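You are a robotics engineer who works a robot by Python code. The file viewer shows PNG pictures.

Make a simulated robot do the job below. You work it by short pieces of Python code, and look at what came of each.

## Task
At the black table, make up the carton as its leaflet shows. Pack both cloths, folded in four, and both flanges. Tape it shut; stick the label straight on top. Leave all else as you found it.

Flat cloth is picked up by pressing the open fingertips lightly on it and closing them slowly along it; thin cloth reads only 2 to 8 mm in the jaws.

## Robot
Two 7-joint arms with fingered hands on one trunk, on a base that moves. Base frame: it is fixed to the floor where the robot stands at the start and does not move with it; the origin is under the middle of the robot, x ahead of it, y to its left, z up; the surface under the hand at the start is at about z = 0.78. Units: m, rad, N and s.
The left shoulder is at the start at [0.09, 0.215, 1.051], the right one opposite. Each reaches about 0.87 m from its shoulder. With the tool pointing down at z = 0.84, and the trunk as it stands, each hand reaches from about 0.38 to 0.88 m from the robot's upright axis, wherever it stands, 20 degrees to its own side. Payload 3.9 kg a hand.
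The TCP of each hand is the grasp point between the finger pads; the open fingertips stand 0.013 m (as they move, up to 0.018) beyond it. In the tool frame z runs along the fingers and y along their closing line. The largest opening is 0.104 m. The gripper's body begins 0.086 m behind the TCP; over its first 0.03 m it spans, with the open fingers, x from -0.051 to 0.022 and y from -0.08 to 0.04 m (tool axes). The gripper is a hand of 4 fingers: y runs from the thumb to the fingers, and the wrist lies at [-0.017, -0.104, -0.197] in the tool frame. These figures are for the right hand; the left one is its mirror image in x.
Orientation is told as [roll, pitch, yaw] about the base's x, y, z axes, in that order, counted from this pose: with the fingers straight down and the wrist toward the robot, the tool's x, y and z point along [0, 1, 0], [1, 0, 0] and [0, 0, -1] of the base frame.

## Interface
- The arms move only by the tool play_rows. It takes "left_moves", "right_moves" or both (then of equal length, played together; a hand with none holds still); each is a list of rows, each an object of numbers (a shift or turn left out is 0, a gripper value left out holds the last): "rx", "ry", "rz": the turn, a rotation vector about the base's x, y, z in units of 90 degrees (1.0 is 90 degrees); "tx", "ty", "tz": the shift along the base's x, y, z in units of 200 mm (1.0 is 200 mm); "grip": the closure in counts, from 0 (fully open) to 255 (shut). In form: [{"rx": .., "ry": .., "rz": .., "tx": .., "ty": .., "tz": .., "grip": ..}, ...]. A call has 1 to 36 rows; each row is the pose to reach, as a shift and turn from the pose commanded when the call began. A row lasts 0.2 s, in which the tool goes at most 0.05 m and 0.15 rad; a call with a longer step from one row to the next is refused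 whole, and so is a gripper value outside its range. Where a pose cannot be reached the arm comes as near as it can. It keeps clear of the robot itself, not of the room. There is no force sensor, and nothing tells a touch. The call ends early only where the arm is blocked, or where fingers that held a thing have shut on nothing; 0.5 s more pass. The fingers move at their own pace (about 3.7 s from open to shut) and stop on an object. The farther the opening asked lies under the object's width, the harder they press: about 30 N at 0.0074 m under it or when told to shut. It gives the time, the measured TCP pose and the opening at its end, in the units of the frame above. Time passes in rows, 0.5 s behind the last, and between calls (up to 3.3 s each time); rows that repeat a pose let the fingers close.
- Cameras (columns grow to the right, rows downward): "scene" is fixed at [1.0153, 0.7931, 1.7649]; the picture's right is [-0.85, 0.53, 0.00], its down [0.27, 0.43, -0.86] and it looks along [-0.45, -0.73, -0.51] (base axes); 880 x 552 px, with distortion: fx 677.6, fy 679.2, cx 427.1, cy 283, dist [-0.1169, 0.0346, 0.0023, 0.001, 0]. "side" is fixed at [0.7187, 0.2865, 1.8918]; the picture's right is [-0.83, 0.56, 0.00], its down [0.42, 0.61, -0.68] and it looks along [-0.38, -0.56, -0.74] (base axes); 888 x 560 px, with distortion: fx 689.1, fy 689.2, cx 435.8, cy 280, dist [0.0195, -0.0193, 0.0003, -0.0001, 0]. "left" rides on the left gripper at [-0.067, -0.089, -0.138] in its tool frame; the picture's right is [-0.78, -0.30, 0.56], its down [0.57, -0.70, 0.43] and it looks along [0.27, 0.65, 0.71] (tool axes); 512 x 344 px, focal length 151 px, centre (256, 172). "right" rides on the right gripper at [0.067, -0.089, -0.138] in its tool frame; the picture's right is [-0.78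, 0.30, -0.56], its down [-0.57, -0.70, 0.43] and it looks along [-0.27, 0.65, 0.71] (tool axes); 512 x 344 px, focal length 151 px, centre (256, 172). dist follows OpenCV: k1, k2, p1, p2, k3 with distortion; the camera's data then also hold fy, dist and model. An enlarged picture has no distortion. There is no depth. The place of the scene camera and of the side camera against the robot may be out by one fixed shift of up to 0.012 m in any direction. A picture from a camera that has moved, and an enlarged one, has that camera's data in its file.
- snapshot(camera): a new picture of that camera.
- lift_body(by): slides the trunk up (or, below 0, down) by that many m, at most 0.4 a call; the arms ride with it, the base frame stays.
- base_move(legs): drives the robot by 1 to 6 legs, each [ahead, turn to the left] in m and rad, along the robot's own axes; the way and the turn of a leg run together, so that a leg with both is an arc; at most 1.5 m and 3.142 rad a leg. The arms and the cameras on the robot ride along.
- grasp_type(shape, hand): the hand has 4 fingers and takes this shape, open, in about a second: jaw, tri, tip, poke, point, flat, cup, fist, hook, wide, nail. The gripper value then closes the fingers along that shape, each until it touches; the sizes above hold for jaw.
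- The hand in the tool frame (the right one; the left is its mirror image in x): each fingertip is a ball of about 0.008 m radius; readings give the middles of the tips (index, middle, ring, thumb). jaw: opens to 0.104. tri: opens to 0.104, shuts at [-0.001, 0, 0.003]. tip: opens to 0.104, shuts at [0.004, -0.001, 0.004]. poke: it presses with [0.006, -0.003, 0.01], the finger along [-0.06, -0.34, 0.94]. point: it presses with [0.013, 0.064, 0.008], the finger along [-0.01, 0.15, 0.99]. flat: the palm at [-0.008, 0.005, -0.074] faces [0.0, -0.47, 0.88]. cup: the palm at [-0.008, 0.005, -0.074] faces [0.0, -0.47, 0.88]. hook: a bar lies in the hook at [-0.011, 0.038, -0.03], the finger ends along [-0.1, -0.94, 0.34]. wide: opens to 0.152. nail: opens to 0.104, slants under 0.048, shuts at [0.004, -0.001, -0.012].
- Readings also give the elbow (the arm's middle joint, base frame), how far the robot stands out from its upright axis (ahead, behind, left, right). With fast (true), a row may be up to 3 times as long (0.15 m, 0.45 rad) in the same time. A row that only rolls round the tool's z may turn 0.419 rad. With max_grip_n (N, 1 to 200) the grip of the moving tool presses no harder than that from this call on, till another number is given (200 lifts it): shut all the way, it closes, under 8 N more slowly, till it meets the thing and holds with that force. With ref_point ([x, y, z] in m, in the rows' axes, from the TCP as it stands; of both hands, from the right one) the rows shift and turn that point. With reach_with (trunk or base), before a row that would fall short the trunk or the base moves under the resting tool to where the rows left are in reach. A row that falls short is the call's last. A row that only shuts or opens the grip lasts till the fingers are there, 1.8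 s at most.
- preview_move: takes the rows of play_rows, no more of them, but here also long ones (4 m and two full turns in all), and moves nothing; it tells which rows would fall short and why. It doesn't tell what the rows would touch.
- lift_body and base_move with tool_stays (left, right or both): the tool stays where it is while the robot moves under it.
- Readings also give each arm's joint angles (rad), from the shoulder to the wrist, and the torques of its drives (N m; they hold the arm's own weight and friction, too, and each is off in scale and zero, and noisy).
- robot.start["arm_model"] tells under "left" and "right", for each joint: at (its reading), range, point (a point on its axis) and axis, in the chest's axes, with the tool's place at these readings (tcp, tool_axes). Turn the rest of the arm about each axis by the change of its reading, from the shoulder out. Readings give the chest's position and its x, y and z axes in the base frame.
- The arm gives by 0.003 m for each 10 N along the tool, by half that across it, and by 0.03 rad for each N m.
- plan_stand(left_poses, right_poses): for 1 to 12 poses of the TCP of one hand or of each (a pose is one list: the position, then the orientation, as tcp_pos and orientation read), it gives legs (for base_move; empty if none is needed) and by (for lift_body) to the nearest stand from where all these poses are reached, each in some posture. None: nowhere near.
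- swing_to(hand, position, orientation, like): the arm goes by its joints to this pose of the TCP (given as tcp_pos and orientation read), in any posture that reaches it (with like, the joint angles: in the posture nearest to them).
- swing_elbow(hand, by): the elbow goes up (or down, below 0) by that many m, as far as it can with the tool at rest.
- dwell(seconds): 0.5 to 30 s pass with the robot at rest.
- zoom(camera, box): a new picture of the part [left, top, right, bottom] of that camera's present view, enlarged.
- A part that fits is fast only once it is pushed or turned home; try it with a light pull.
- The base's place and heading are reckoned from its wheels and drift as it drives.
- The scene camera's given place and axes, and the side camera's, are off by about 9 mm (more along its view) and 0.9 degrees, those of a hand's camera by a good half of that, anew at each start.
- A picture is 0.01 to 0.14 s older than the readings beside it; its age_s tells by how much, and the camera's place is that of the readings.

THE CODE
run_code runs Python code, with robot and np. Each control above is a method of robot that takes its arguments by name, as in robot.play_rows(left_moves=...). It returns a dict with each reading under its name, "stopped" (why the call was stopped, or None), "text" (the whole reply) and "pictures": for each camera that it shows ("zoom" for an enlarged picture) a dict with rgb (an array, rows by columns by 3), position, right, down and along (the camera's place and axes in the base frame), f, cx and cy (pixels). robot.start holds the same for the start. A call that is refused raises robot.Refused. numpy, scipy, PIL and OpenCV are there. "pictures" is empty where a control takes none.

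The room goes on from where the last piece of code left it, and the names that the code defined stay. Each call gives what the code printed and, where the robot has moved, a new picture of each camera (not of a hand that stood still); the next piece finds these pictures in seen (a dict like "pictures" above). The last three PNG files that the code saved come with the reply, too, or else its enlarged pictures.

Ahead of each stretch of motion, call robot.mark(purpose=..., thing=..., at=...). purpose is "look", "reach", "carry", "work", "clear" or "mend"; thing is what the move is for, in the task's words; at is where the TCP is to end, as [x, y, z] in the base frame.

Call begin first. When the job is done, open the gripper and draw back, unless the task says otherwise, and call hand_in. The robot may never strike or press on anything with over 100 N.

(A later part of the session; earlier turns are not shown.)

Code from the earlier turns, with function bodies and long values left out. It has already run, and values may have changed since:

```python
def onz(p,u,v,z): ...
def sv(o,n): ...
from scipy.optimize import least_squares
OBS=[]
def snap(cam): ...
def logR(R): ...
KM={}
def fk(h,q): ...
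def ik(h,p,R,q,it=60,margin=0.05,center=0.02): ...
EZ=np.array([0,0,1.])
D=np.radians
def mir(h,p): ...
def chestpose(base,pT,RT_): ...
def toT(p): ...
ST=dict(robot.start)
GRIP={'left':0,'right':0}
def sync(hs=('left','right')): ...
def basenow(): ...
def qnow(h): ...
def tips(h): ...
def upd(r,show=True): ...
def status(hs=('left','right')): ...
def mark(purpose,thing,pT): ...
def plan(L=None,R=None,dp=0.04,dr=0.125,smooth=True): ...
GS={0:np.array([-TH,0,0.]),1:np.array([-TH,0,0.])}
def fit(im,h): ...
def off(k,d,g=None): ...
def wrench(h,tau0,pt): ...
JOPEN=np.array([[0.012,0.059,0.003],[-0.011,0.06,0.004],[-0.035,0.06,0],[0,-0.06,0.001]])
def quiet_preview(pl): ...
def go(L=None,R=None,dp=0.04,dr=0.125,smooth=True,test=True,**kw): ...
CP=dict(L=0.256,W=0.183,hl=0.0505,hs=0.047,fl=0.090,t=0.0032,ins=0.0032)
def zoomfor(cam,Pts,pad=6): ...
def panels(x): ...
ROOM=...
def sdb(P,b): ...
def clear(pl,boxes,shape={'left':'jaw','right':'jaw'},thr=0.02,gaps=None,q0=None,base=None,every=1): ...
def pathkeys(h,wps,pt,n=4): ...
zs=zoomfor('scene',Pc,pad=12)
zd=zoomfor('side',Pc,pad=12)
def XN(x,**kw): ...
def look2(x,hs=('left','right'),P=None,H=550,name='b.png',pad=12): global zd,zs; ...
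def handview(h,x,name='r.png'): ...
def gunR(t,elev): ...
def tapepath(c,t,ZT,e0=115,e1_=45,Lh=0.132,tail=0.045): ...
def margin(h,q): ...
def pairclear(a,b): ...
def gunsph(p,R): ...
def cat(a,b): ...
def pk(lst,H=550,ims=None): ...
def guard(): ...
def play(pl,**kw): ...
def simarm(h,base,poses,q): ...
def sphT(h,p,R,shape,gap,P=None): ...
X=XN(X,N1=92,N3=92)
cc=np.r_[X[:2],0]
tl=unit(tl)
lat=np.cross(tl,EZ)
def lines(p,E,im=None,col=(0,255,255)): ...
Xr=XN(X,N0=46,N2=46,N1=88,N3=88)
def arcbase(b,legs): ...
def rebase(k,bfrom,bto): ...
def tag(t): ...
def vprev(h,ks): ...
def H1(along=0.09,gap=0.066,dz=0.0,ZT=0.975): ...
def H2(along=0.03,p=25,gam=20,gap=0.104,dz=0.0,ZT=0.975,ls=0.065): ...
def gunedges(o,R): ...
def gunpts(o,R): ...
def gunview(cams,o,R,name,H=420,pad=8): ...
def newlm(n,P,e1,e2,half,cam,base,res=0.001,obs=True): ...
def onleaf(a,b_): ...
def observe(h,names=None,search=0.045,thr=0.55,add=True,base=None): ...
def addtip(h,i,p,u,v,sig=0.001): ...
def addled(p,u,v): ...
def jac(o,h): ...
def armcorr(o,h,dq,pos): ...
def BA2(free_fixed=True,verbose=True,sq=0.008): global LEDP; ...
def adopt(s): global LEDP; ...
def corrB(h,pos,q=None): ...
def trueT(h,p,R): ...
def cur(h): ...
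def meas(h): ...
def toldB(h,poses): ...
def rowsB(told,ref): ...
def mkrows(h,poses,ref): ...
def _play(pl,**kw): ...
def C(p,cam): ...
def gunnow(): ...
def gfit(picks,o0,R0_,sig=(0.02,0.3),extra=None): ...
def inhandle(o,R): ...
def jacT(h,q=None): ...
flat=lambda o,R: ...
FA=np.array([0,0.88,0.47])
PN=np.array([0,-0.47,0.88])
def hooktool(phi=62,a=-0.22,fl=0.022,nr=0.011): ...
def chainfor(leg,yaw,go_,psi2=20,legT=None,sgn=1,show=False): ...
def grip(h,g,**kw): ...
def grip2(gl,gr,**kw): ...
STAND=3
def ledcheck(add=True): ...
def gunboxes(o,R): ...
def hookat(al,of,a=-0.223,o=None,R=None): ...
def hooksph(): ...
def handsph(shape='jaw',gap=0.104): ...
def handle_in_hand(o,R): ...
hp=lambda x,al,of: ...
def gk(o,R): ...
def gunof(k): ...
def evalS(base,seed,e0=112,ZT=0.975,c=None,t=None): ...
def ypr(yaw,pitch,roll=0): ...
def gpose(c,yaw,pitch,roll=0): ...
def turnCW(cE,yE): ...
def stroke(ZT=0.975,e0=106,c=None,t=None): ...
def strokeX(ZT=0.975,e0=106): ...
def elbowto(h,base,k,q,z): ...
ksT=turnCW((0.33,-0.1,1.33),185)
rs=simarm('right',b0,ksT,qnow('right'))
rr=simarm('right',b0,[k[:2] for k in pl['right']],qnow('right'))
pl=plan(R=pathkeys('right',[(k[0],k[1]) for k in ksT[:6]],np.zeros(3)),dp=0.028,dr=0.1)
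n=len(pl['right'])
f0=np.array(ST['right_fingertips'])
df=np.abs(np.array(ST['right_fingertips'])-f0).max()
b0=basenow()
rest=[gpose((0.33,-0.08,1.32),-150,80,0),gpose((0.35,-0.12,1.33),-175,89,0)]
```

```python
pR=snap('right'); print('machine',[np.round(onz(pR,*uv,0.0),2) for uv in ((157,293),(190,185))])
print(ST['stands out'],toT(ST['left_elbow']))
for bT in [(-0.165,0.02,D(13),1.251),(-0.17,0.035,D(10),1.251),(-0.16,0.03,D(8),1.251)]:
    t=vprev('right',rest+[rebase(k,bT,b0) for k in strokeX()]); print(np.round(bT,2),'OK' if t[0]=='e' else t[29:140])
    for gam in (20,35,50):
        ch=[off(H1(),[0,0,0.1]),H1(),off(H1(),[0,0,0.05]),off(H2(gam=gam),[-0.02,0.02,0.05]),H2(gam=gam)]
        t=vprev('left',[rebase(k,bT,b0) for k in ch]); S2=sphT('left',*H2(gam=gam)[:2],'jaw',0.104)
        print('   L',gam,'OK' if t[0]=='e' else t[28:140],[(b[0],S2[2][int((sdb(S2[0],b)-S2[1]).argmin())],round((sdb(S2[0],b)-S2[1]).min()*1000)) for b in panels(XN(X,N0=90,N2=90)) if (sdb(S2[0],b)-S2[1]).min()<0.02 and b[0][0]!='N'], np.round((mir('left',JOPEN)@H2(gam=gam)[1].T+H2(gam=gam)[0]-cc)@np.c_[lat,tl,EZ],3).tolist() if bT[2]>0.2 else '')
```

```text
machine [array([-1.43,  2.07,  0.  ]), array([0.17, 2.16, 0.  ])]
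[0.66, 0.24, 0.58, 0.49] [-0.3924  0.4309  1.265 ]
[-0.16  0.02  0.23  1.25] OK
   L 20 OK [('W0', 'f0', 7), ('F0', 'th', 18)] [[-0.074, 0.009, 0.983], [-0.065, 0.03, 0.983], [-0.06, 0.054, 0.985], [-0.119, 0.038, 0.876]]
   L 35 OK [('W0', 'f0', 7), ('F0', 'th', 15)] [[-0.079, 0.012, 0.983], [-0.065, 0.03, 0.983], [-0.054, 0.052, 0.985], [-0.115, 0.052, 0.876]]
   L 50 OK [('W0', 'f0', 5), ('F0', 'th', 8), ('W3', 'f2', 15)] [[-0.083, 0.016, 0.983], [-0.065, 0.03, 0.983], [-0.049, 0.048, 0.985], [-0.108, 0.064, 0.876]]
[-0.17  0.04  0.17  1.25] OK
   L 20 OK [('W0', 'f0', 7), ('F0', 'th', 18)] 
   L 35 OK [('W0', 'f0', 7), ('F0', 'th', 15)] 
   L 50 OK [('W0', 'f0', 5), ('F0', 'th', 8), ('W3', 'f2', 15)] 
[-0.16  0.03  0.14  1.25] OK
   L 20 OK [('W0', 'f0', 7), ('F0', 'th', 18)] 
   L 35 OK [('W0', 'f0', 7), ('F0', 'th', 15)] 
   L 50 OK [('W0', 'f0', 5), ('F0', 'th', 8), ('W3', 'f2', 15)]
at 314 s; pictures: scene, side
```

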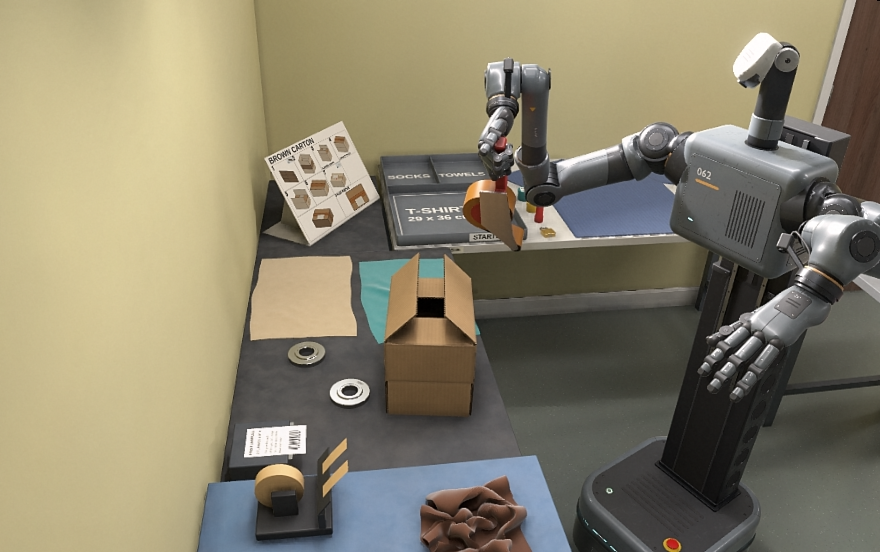

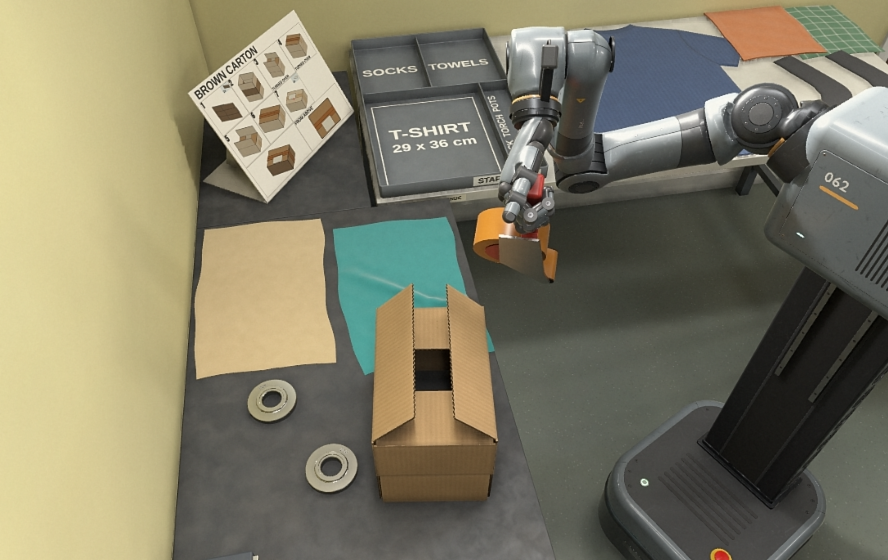

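```python
def legsto(tgt,b=None):
    """turn on a short arc, drive, turn on a short arc"""
    b=basenow() if b is None else b
    def f(x):
        e=arcbase(b,[(x[0]*0.15,x[1]),(x[0]*0.7,0),(x[0]*0.15,x[2])]); return [e[0]-tgt[0],e[1]-tgt[1],e[2]-tgt[2]]
    d=np.hypot(tgt[0]-b[0],tgt[1]-b[1]); a=np.arctan2(tgt[1]-b[1],tgt[0]-b[0]); s=1
    if np.cos(a-b[2])<0: s=-1; a=a+np.pi
    a=b[2]+(a-b[2]+np.pi)%(2*np.pi)-np.pi
    x=least_squares(f,[s*d,a-b[2],tgt[2]-a]).x; return [[float(x[0]*0.15),float(x[1])],[float(x[0]*0.7),0.0],[float(x[0]*0.15),float(x[2])]]
def drive(legs,**kw):
    global STAND
    guard(); upd(robot.base_move(legs=legs,**kw)); sync(); GS[STAND+1]=GS[STAND].copy(); STAND+=1; print('base',np.round(basenow(),3))
legs=legsto((-0.165,0.025,D(11))); print(np.round(legs,3))
mark('carry','tape gun',stroke()[1][0])
go(R=pathkeys('right',[(k[0],k[1]) for k in rest],np.zeros(3)),dp=0.03,dr=0.11)
drive(legs)
upd(robot.grasp_type(shape='jaw',hand='left')); GRIP['left']=0
status(); print(ST['right_fingertips']); observe('right'); observe('left'); ledcheck()
gz=gunview(['scene','side','left'],*gunnow(),'g.png',H=400,pad=8)
```

```text
[[ 0.025  0.323]
 [ 0.119  0.   ]
 [ 0.025 -0.574]]
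base [-0.168  0.024  0.203  1.251]
t 321.9 base [-0.168  0.023  0.203  1.251]
left tcp [0.2993 0.4719 1.1814] err [ 0.1 -0.5  0.1] mm [ 0.  -0.1 -0.2] gap 0.0973 q [ 0.34  1.57 -0.02  2.12  1.39 -1.28  0.6 ] tau [10.55, 9.15, 8.98, 1.37, -1.39, 0.97, -0.25]
right tcp [ 0.4836 -0.1274  1.3439] err [-0.2 -0.4 -0. ] mm [0. 0. 0.] gap 0.0073 q [ 0.5   0.79 -0.04  2.29  0.21 -1.44  2.34] tau [14.6, 7.34, 7.7, 3.56, -1.48, 1.35, -0.16]
[[0.0071, -0.0086, -0.045], [-0.0114, -0.0059, -0.0439], [-0.0298, 0.0007, -0.0388], [0.052, 0.0467, -0.0422]]
right LA 0.97 (11,-1) | LC 0.35 (-5,1) x | LD 0.98 (9,0) | b1 0.70 (-14,42) | b2 0.30 (26,13) x | b3 0.74 (-5,-8) | b4 0.99 (-5,-6) | f2 0.24 (13,-20) x | lab 0.91 (1,-6)
left b2 0.79 (1,-1) | f2 0.34 (0,-1) x | lab 0.91 (-1,-1)
led ['scene [1.8 1.4] size 28x40', 'side [1.3 1.1] size 44x55']
at 332 s; pictures: scene, right, left, side, g.png
```

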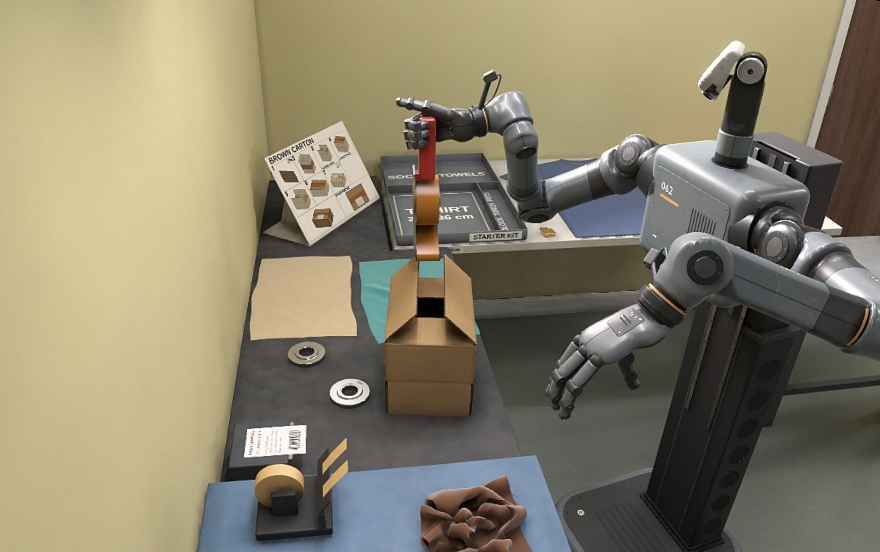

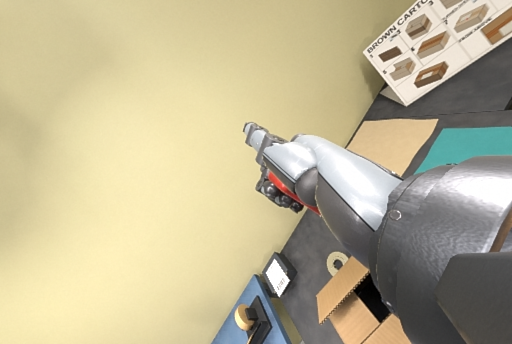

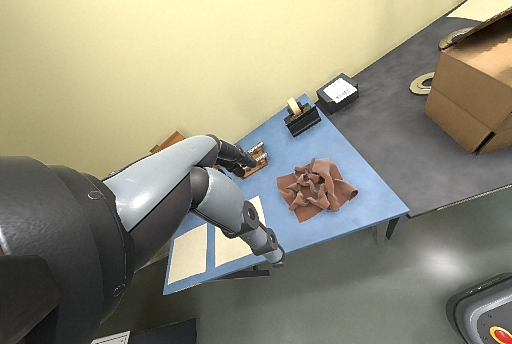

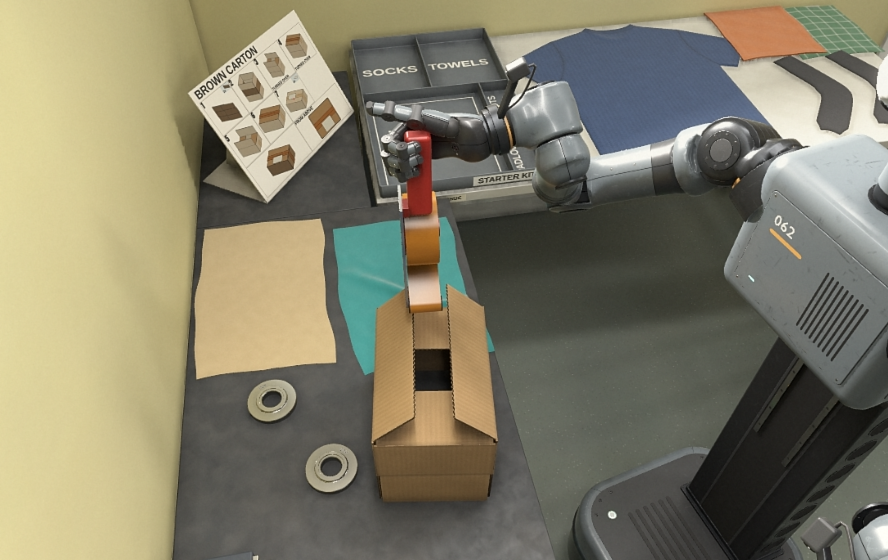

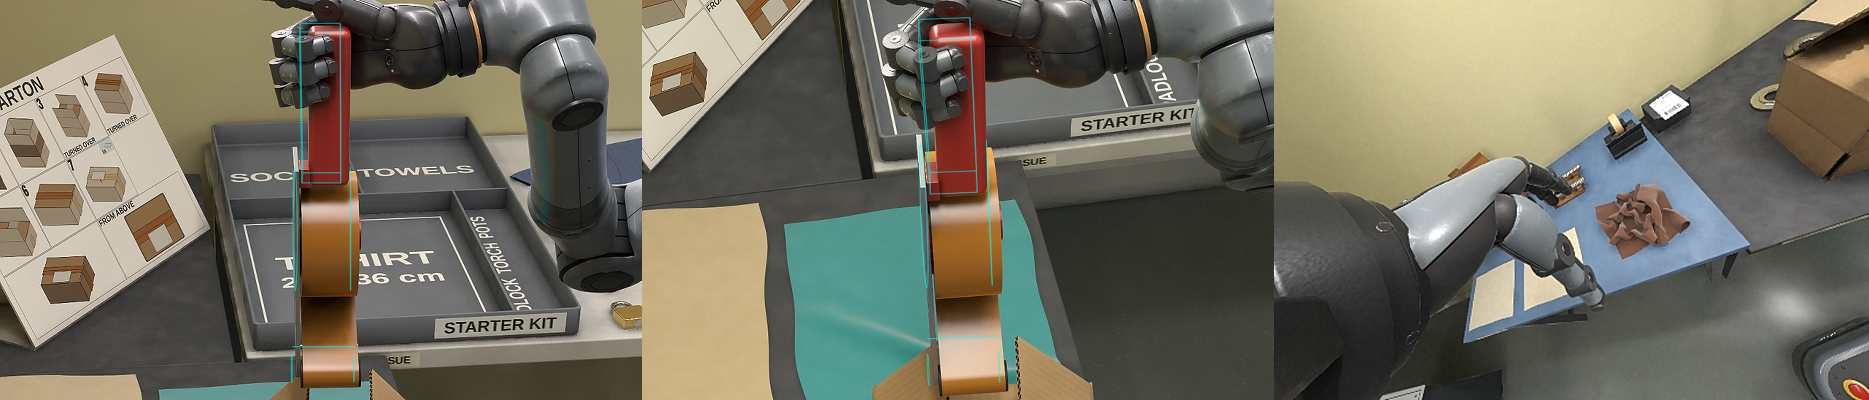

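```python
OBS[:]=[o for o in OBS if not(o['n']=='b1' and o['stand']==4 and o['c']=='right')]
sol=BA2(verbose=False); print({k:np.round((v-GS[0])*1000,1) for k,v in sol['GS'].items()}); print(np.round(sol['dv']*1000,1)); adopt(sol)
gz=gunview(['scene','side'],*gunnow(),'g.png',H=560,pad=6)
s=stroke(); kL=off(H1(gap=0.07),[0,0,0.085]); kR=gk(tapepath(cc,tl,0.975,e0=106)[0][0]-tl*0.035+EZ*0.01,gunR(tl,106))
L=[off(kL,[-0.05,0.15,0.09]),off(kL,[-0.01,0.03,0.05]),kL]; R=[off(s[0],-tl*0.02+EZ*0.01),off(kR,[0,0,0.06]),kR]
pl=plan(L=pathkeys('left',L,np.zeros(3)),R=pathkeys('right',R,np.zeros(3))); print(quiet_preview(pl)[:200])
def gunclear(pl,boxes,thr=0.02):
    print('gun',[(i,b[0],round((sdb(S[0],b)-S[1]).min()*1000)) for i,k in enumerate(pl['right']) for S in [gunsph(*gunof(k))] for b in boxes if (sdb(S[0],b)-S[1]).min()<thr])
clear(pl,ROOM+panels(Xr),shape={'left':'jaw','right':'hook'}); gunclear(pl,ROOM+panels(Xr))
```

```text
cost 24.2 n 483 table 0.7808 led [ 0.1473 -0.1209  0.252 ]
DQ deg {'left': array([ 0.24,  0.  , -0.09,  0.06,  0.05,  0.83,  0.05]), 'right': array([-0.11, -0.15,  0.04,  0.52,  0.03,  0.02,  0.11])}
{1: array([ 1.4, -1.6,  3.7]), 2: array([-2.3, -0.4,  0.4]), 3: array([-3.4, -0.1,  2.1]), 4: array([-1.4,  0.8,  1.1])}
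[[ 0.  -0.1  0.1 -0.3 -0.3 -0.2]
 [-1.4  0.5 -0.2  4.9 -6.2  3.3]
 [ 0.1  0.  -0.   0.1 -0.1  0.4]
 [-0.1  0.  -0.   0.2  0.3 -0.5]
 [ 0.  -0.   0.   0.1  0.   0.2]
 [ 1.4  0.6 -1.1 -0.   0.1  2. ]
 [-0.1 -0.1  0.1 -0.5  0.1  0.4]
 [ 0.1 -0.1 -0.1 -0.2 -0.2  0.4]
 [-0.2 -0.   0.2  0.  -0.   0. ]
 [ 0.1 -0.   0.   0.  -0.4  0.5]
 [-0.2 -0.3  0.4 -0.6  0.1 -0.9]]
every row is in reach
left fingertips at the last pose, as now bent (base frame): [[0.471, -0.201, 1.066], [0.484, -0.181, 1.064], [0.496, -0.161, 1.068], [0.375, -0.129, 1.068]]
right fingertips at t
left rows 14 ikerr 0.0000 qend [ 1.39  0.43 -1.22  1.58  0.86 -1.28  1.12] elbow [0.1538 0.3356 1.2289] wrist [0.3892 0.0461 1.2232]
right rows 14 ikerr 0.0000 qend [-0.03  0.24  0.57  2.38  0.58 -1.02  1.77] elbow [-0.0207 -0.2595  0.973 ] wrist [ 0.2745 -0.3508  1.2018]
gun []
at 337 s; pictures: scene, side, g.png
```

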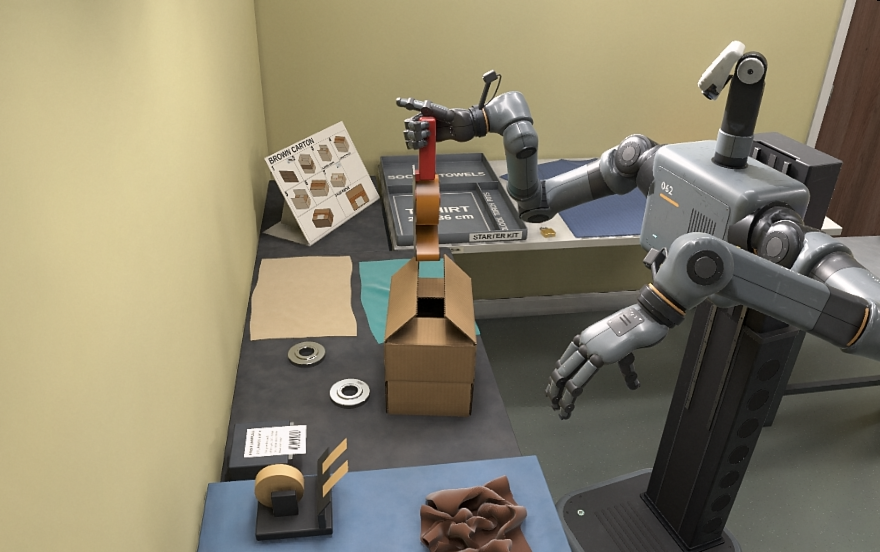

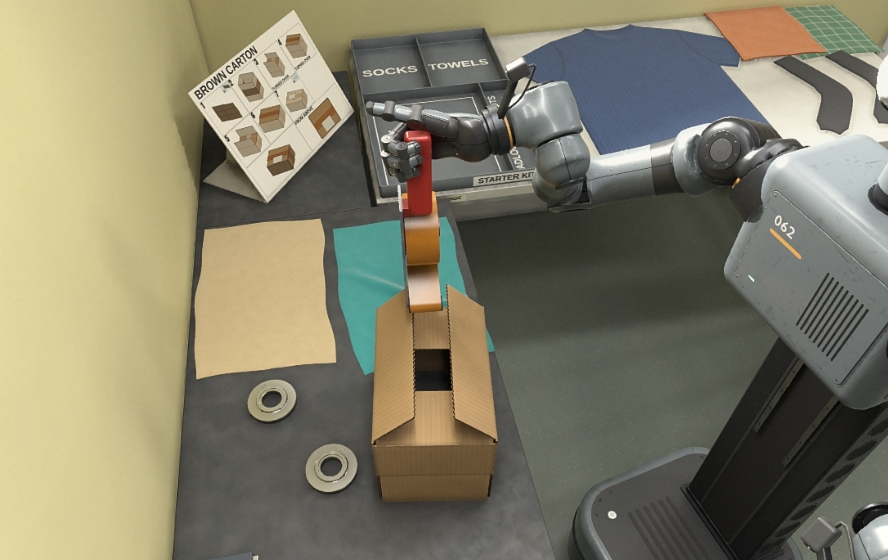

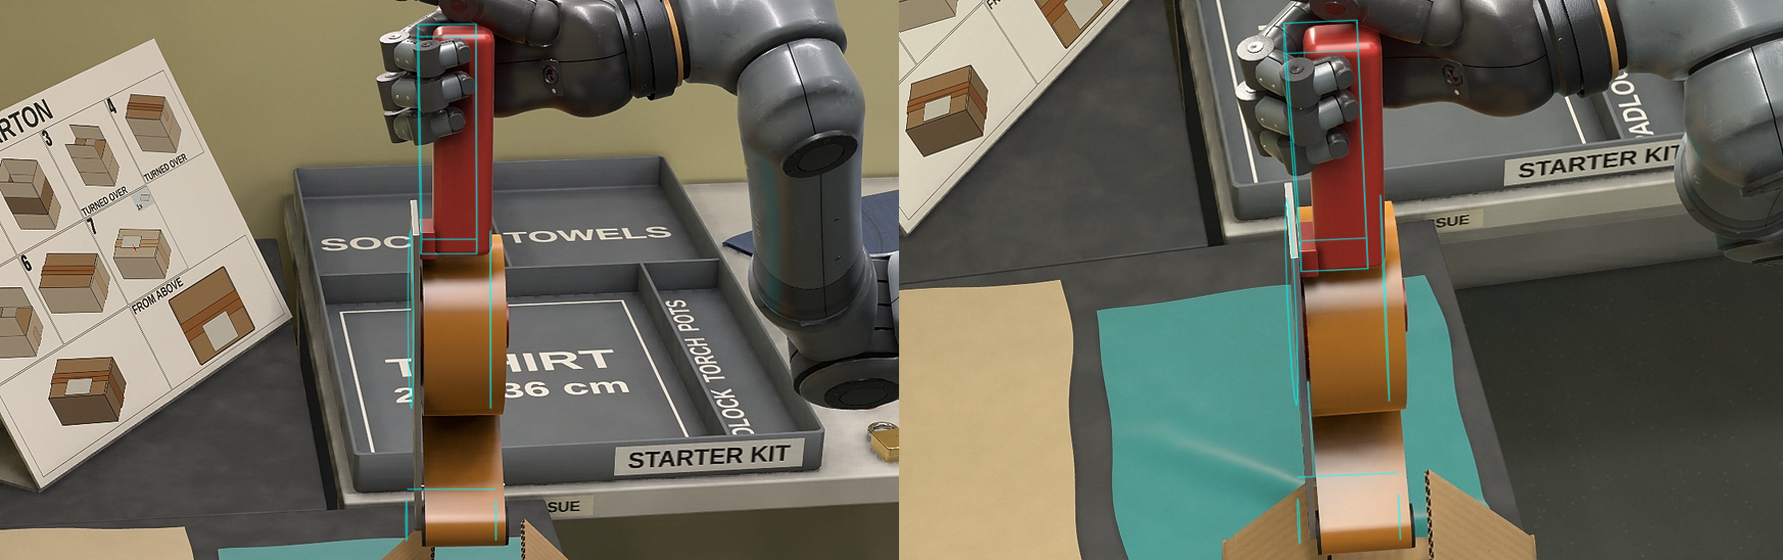

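```python
gzA=gz; pkA=pk([(507,523,'rol'),(423,523,(0,0,-0.027)),(463,30,(-0.293,0.026,0)),(462,255,(-0.167,0.017,0)),(1413,526,'rol'),(1316,530,(0,0,-0.027)),(1341,38,(-0.293,0.026,0)),(1347,271,(-0.167,0.017,0))],H=560,ims=(gz['scene'],gz['side']))
o_,R_=gfit(pkA,*gunnow(),sig=(0.01,0.1)); handle_in_hand(o_,R_); print(o_-gunnow()[0],np.degrees(logR(R_@gunnow()[1].T)))
mark('reach','carton',H1()[0]); pl=plan(L=pathkeys('left',L,np.zeros(3))); print(quiet_preview(pl)[:60])
S=cat(gunsph(o_,R_),sphT('right',*cur('right'),'hook',0)); print(min(pairclear(S,sphT('left',k[0],k[1],'jaw',0.08))[0] for k in pl['left'])); 
play(pl); status(['left']); observe('left')
zl=zoomfor('left',gunpts(o_,R_),pad=8); sv(fit(lines(zl,gunedges(o_,R_)),600),'g.png'); pL=handview('left',Xr,'l.png')
```

```text
res [ 1.6  1.  -3.7  0.9 -0.7  0.2  0.3 -2.   1.4 -0.6 -2.4 -0.3 -0.3  0.5  2.5 -0.2]
  a -0.17 x -0.107 along 0.025 off 0.022
  a -0.20 x -0.078 along 0.019 off 0.021
  a -0.23 x -0.048 along 0.013 off 0.020
  a -0.26 x -0.019 along 0.007 off 0.019
  a -0.29 x 0.011 along 0.001 off 0.019
  g3 in (along,off) [-0.95 -0.24]
  tips [[0.007, 0.002, 0.032], [-0.011, 0.005, 0.032], [-0.03, 0.013, 0.033], [0.052, 0.052, 0.008]]
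[-0.0061  0.0089  0.0015] [ 0.7558 -0.3258 -0.0924]
every row is in reach
left fingertips at the last pose, as n
0.10072303670798209
t 341.3 base [-0.166  0.023  0.207  1.251]
left tcp [0.4569 0.0181 1.0704] err [-0.5 -1.  -0.1] mm [-0.1 -0.1 -0.2] gap 0.0717 q [ 1.28  0.37 -1.1   1.57  0.76 -1.38  1.04] tau [17.52, 2.12, 9.0, 5.04, -1.59, 0.85, -0.14]
left b1 0.55 (-10,-17) | b2 0.81 (-5,2) | b3 0.45 (-30,11) x | f2 0.78 (-2,1) | lab 0.17 (-1,31) x
at 341 s; pictures: scene, left, side, g.png, l.png
```

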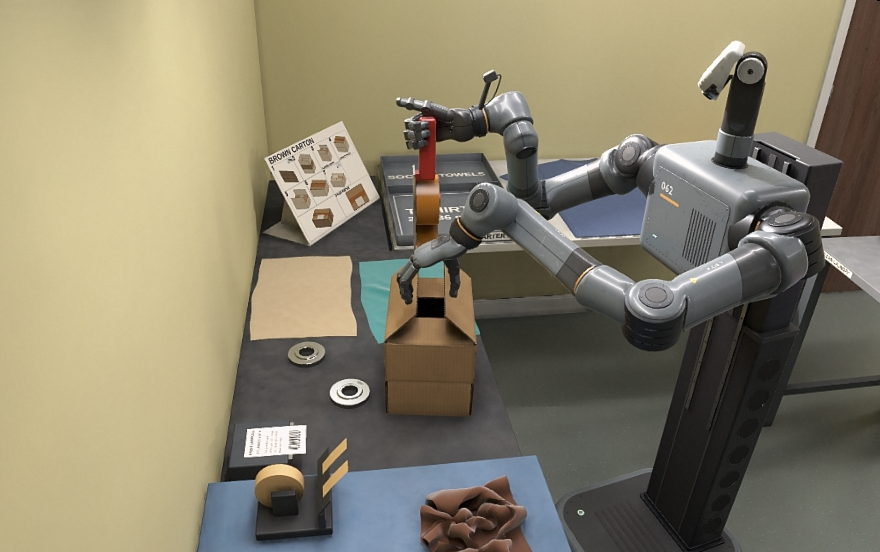

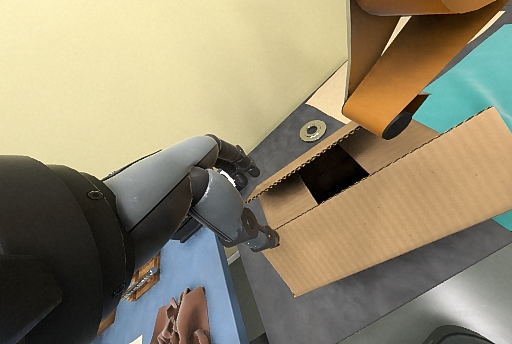

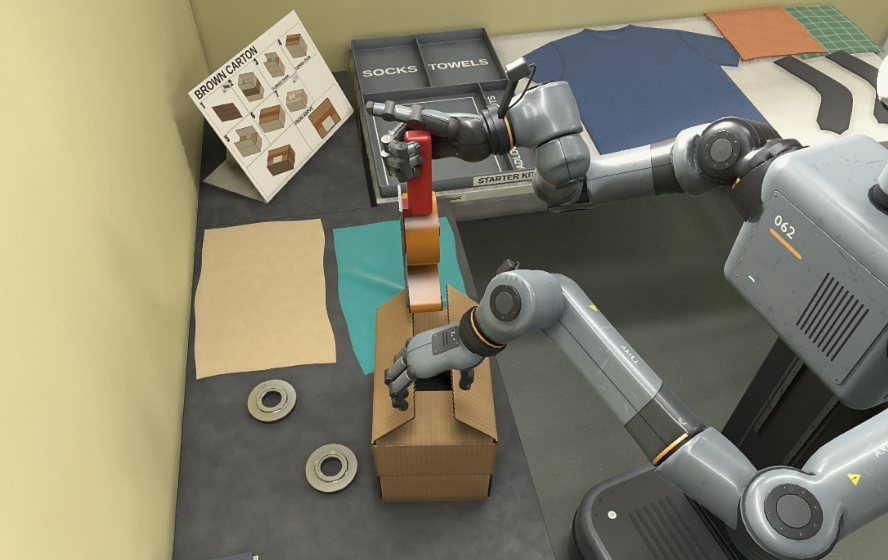

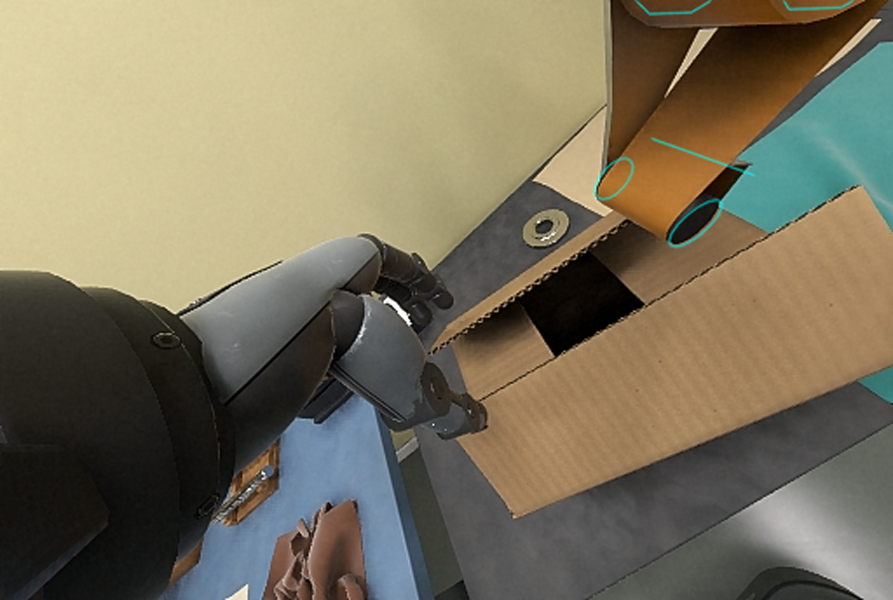

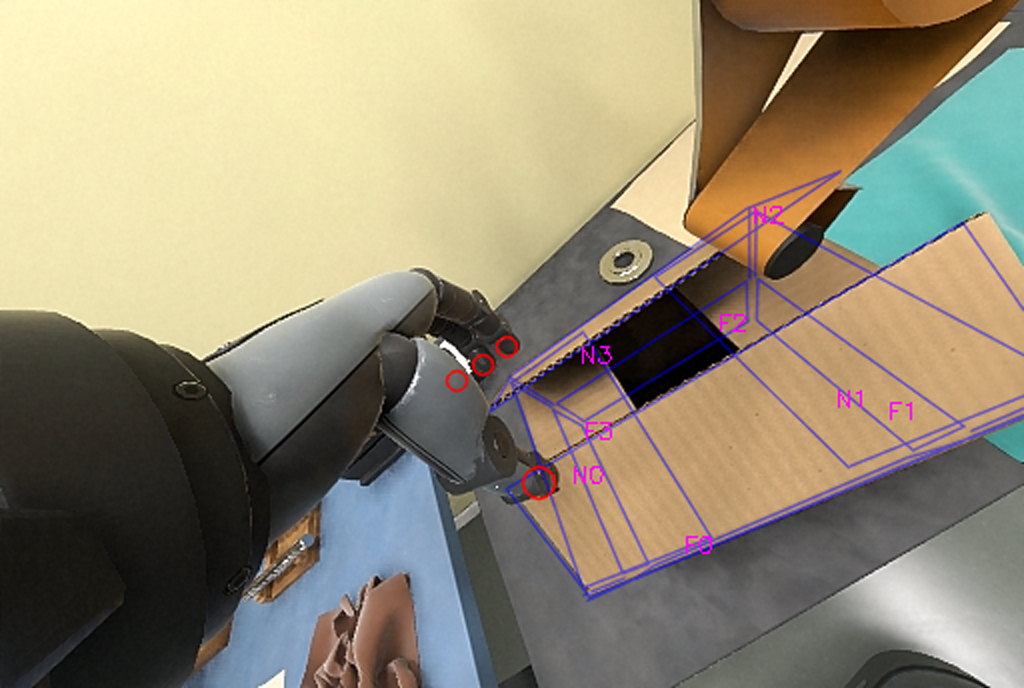

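```python
OBS[:]=[o for o in OBS if not(o['n']=='b1' and o['stand']==4)]
observe.__defaults__=(None,0.03,0.72,True,None)
p_,Rm_=meas('right'); GINT=(Rm_.T@(o_-p_),Rm_.T@R_)
tauL=np.array(ST['left_joint torques']); mark('work','carton',H1()[0])
go(L=[H1(along=0.085,gap=0.07,dz=0.05),H1(along=0.085,gap=0.07,dz=0.0)],dp=0.014); status(['left']); print(tips('left'),wrench('left',tauL,meas('left')[0]))
Xf=XN(X,N0=90,N2=90,N1=91,N3=91); look2(Xf,hs=('left',)); pL=handview('left',Xf,'l.png')
```

```text
t 343.4 base [-0.168  0.023  0.207  1.251]
left tcp [0.4566 0.0126 0.9922] err [-0.1 -1.5  6.7] mm [-0.2 -0.5 -0.2] gap 0.0651 q [ 1.18  0.33 -1.21  1.5   0.64 -1.25  1.09] tau [11.85, -0.55, 3.0, 3.57, 0.08, 0.26, -0.38]
[[ 0.4965 -0.0051  0.9893]
 [ 0.4978  0.0171  0.9898]
 [ 0.5036  0.0386  0.9913]
 [ 0.4141  0.0195  0.9896]] [ -0.4335  -1.2432 -12.3028]
at 343 s; pictures: scene, left, side, b.png, l.png
```

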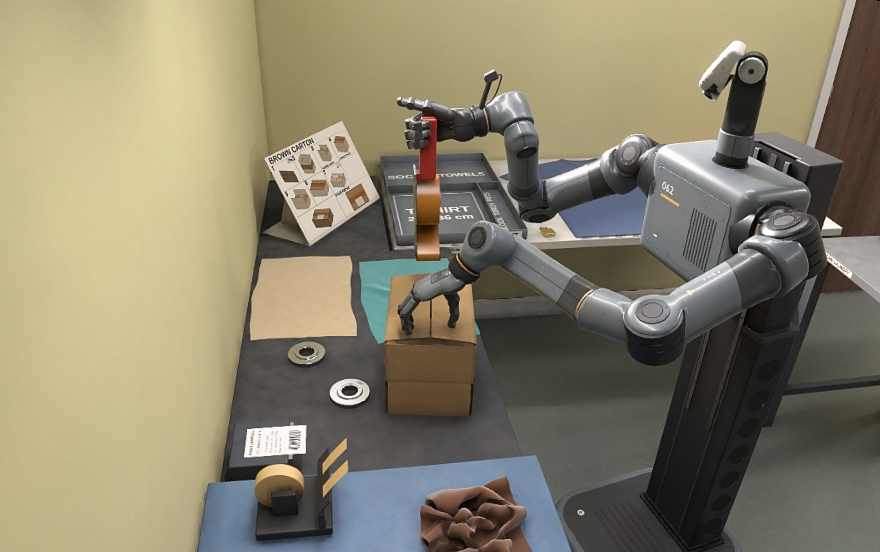

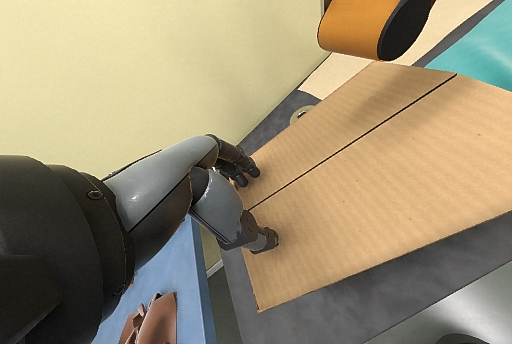

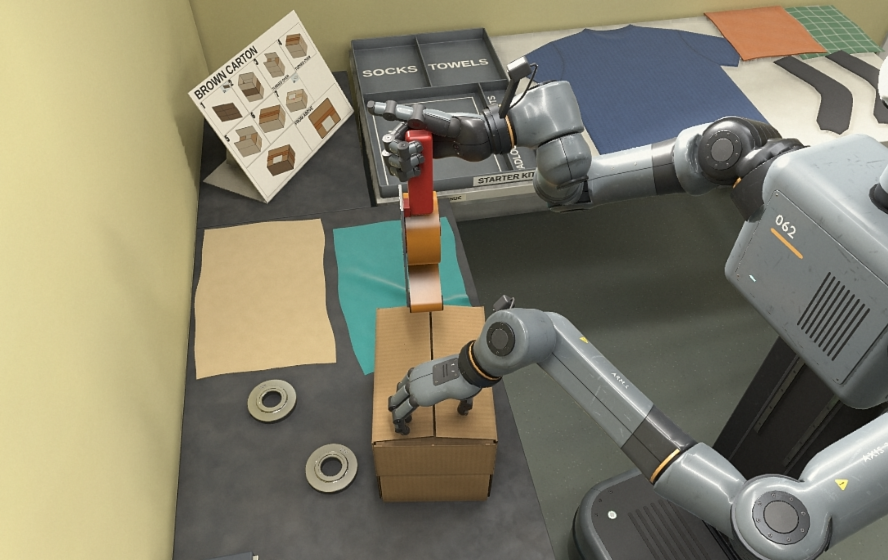

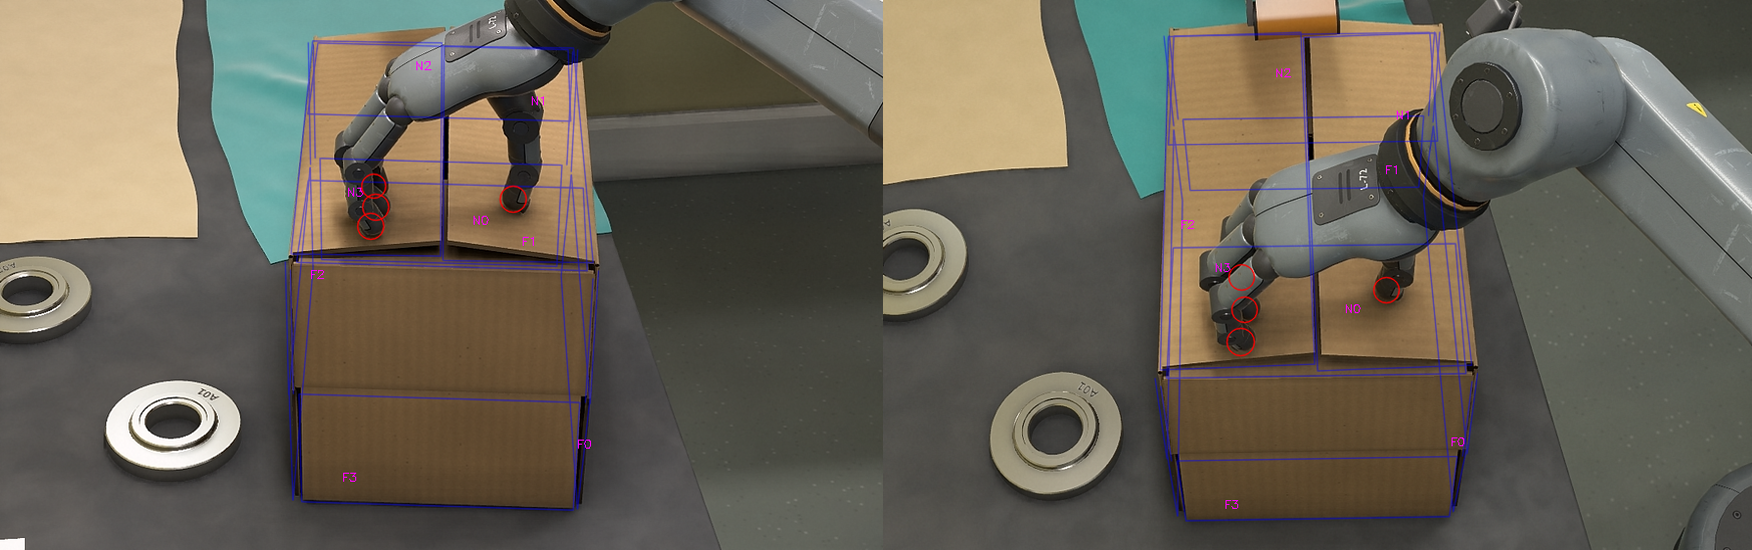

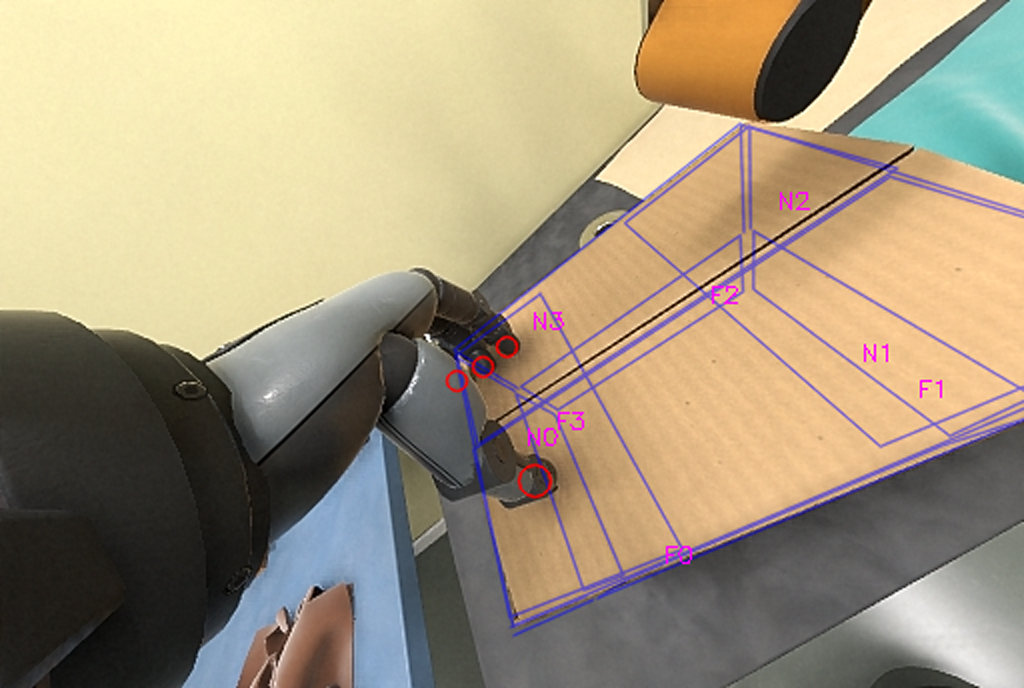

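```python
g0=tapepath(cc,tl,0.975,e0=106); kR=gk(g0[0][0]-tl*0.025,gunR(tl,106))
go(L=[H1(along=0.085,gap=0.07,dz=-0.009)],dp=0.005,test=False); status(['left']); print(tips('left'),wrench('left',tauL,meas('left')[0]))
R=[gk(g0[0][0]-tl*0.02+EZ*0.125,gunR(tl,103)),off(kR,[0,0,0.06]-tl*0.006),kR]
pl=plan(R=pathkeys('right',R,np.zeros(3)),dp=0.03); print(quiet_preview(pl)[:60]); gunclear(pl,ROOM+panels(Xf))
look2(Xf,hs=('left',),name='a.png'); zsA,zdA=zs,zd
mark('carry','tape gun',kR[0]); play(pl); status(['right']); print(ST['right_fingertips'])
Pz=np.vstack([gunpts(*gunnow())[24:],cc-tl*0.13+lat*0.09+EZ*0.975,cc-tl*0.13-lat*0.09+EZ*0.975]); 
zl=zoomfor('left',Pz,pad=8); zs=zoomfor('scene',Pz,pad=8); zd=zoomfor('side',Pz,pad=8)
sv(np.hstack([fit(lines(z,gunedges(*gunnow())),400) for z in (zl,zs,zd)]),'g.png')
```

```text
t 344.2 base [-0.169  0.023  0.207  1.251]
left tcp [0.4564 0.0125 0.9869] err [-0.3 -1.6 10.5] mm [-0.1 -0.6 -0.2] gap 0.07 q [ 1.18  0.33 -1.21  1.49  0.63 -1.24  1.09] tau [8.72, 0.17, 0.97, 2.99, 0.73, -0.1, -0.38]
[[ 0.4963 -0.0052  0.9841]
 [ 0.4994  0.0172  0.9832]
 [ 0.5035  0.0385  0.9861]
 [ 0.4134  0.0186  0.9835]] [ -0.4566  -1.0189 -17.3768]
every row is in reach
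right fingertips at the last pose, as 
gun []
t 347.8 base [-0.168  0.023  0.207  1.251]
right tcp [ 0.4471 -0.3038  1.1961] err [-0.3 -0.8  0.1] mm [ 0.1  0.1 -0.2] gap 0.007 q [-0.12  0.35  0.48  2.33  0.54 -0.9   1.89] tau [8.58, 8.12, 4.6, 8.1, -0.79, 1.81, -0.02]
[[0.0071, -0.009, -0.0443], [-0.0114, -0.0059, -0.0439], [-0.0298, 0.0007, -0.0388], [0.052, 0.0467, -0.0422]]
at 348 s; pictures: scene, right, left, side, a.png, g.png
```

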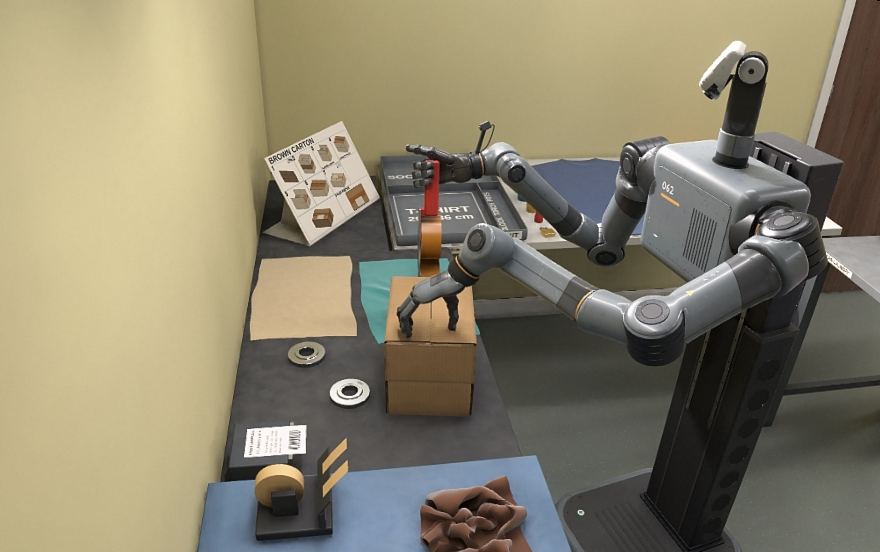

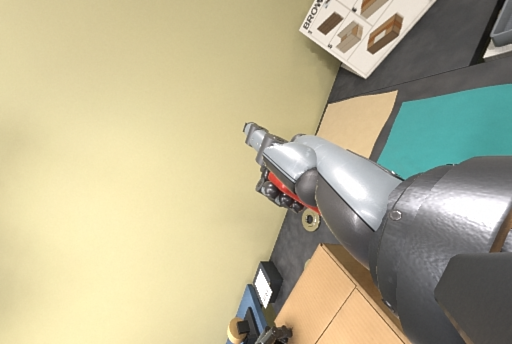

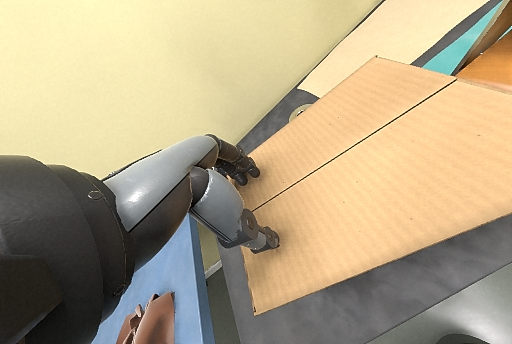

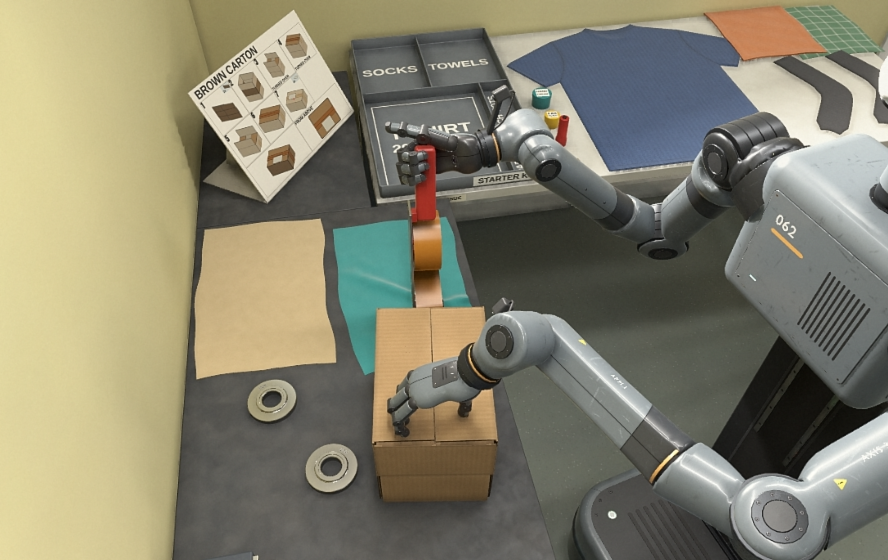

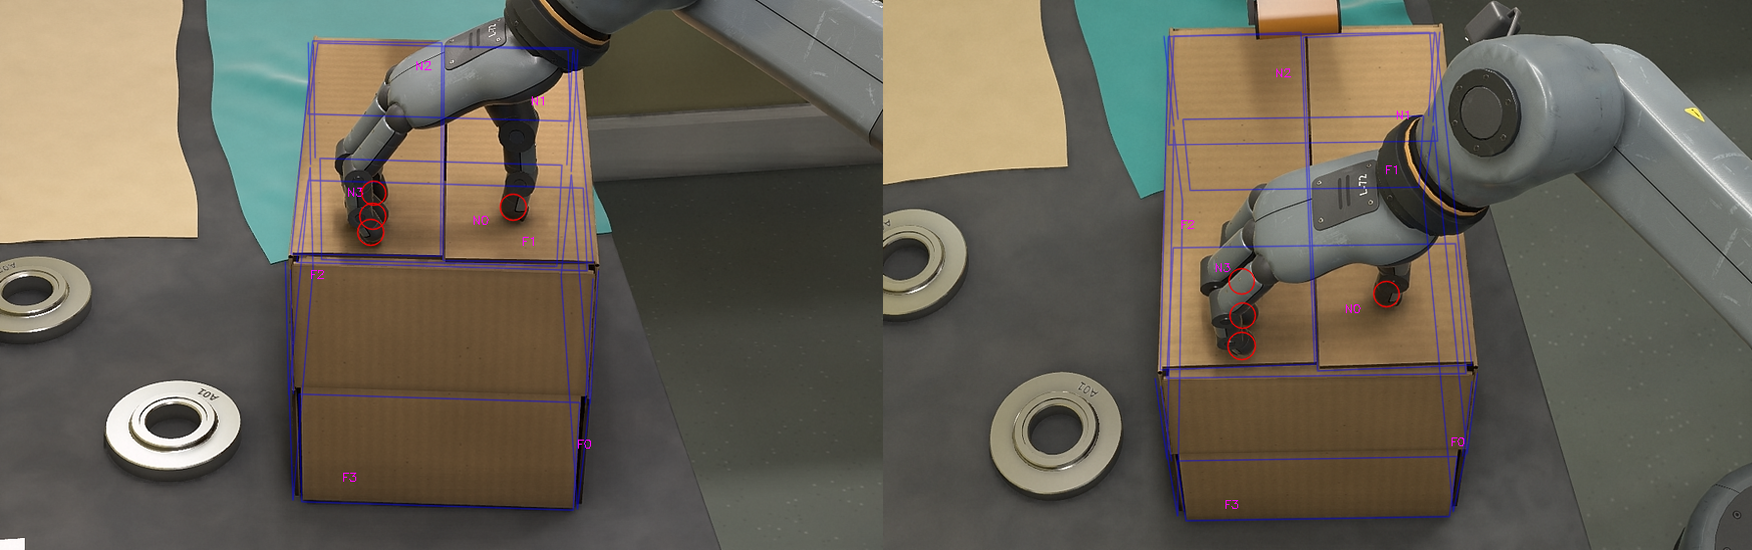

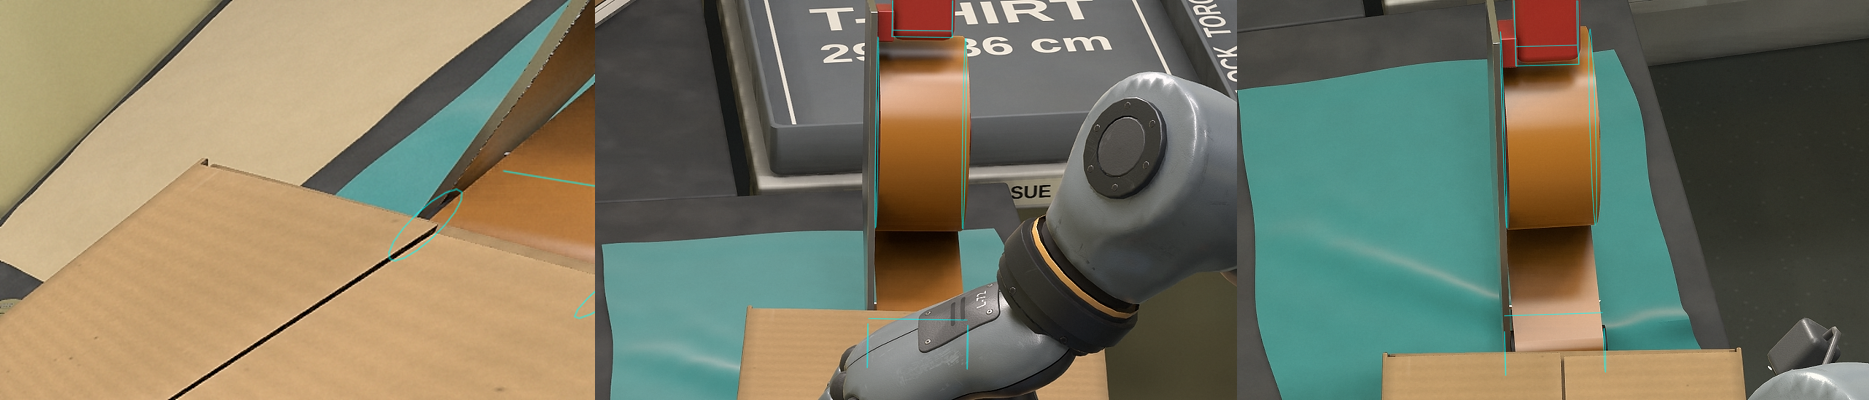

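```python
A=pk([(312,39,'RF'),(290,255,'LF'),(598,263,'LN'),(444,258,'LS'),(1168,30,'RF'),(1444,25,'RN'),(1158,367,'LF'),(1477,362,'LN'),(1317,366,'LS')],ims=(zsA,zdA))+pk([(437,227,'RS'),(205,160,'RF'),(1382,354,'RF'),(1742,348,'RN'),(1562,353,'RS'),(746,307,'RF')],H=400,ims=(zl,zs,zd))
for p,u,v,n in A:
    P=onz(p,u,v,0.9755); print(n,p['cam'],np.round((P-cc)@np.c_[tl,lat]*1000,1))
print(CP)
```

```text
RF scene [-127.9   90.4]
LF scene [125.5  90.4]
LN scene [129.1 -93.2]
LS scene [126.3  -1.5]
RF side [-132.    90.1]
RN side [-128.5  -96.6]
LF side [121.7  91.3]
LN side [126.1 -93.6]
LS side [124.8  -0.8]
RS left [-127.5   -3.2]
RF left [-131.1   83.8]
RF side [-133.2   89.2]
RN side [-129.4  -96.7]
RS side [-130.    -3.6]
RF scene [-131.    89.5]
{'L': 0.257, 'W': 0.1805, 'hl': 0.051, 'hs': 0.0475, 'fl': 0.0895, 't': 0.0032, 'ins': 0.0035}
at 348 s; pictures: none, as the robot has not moved
```

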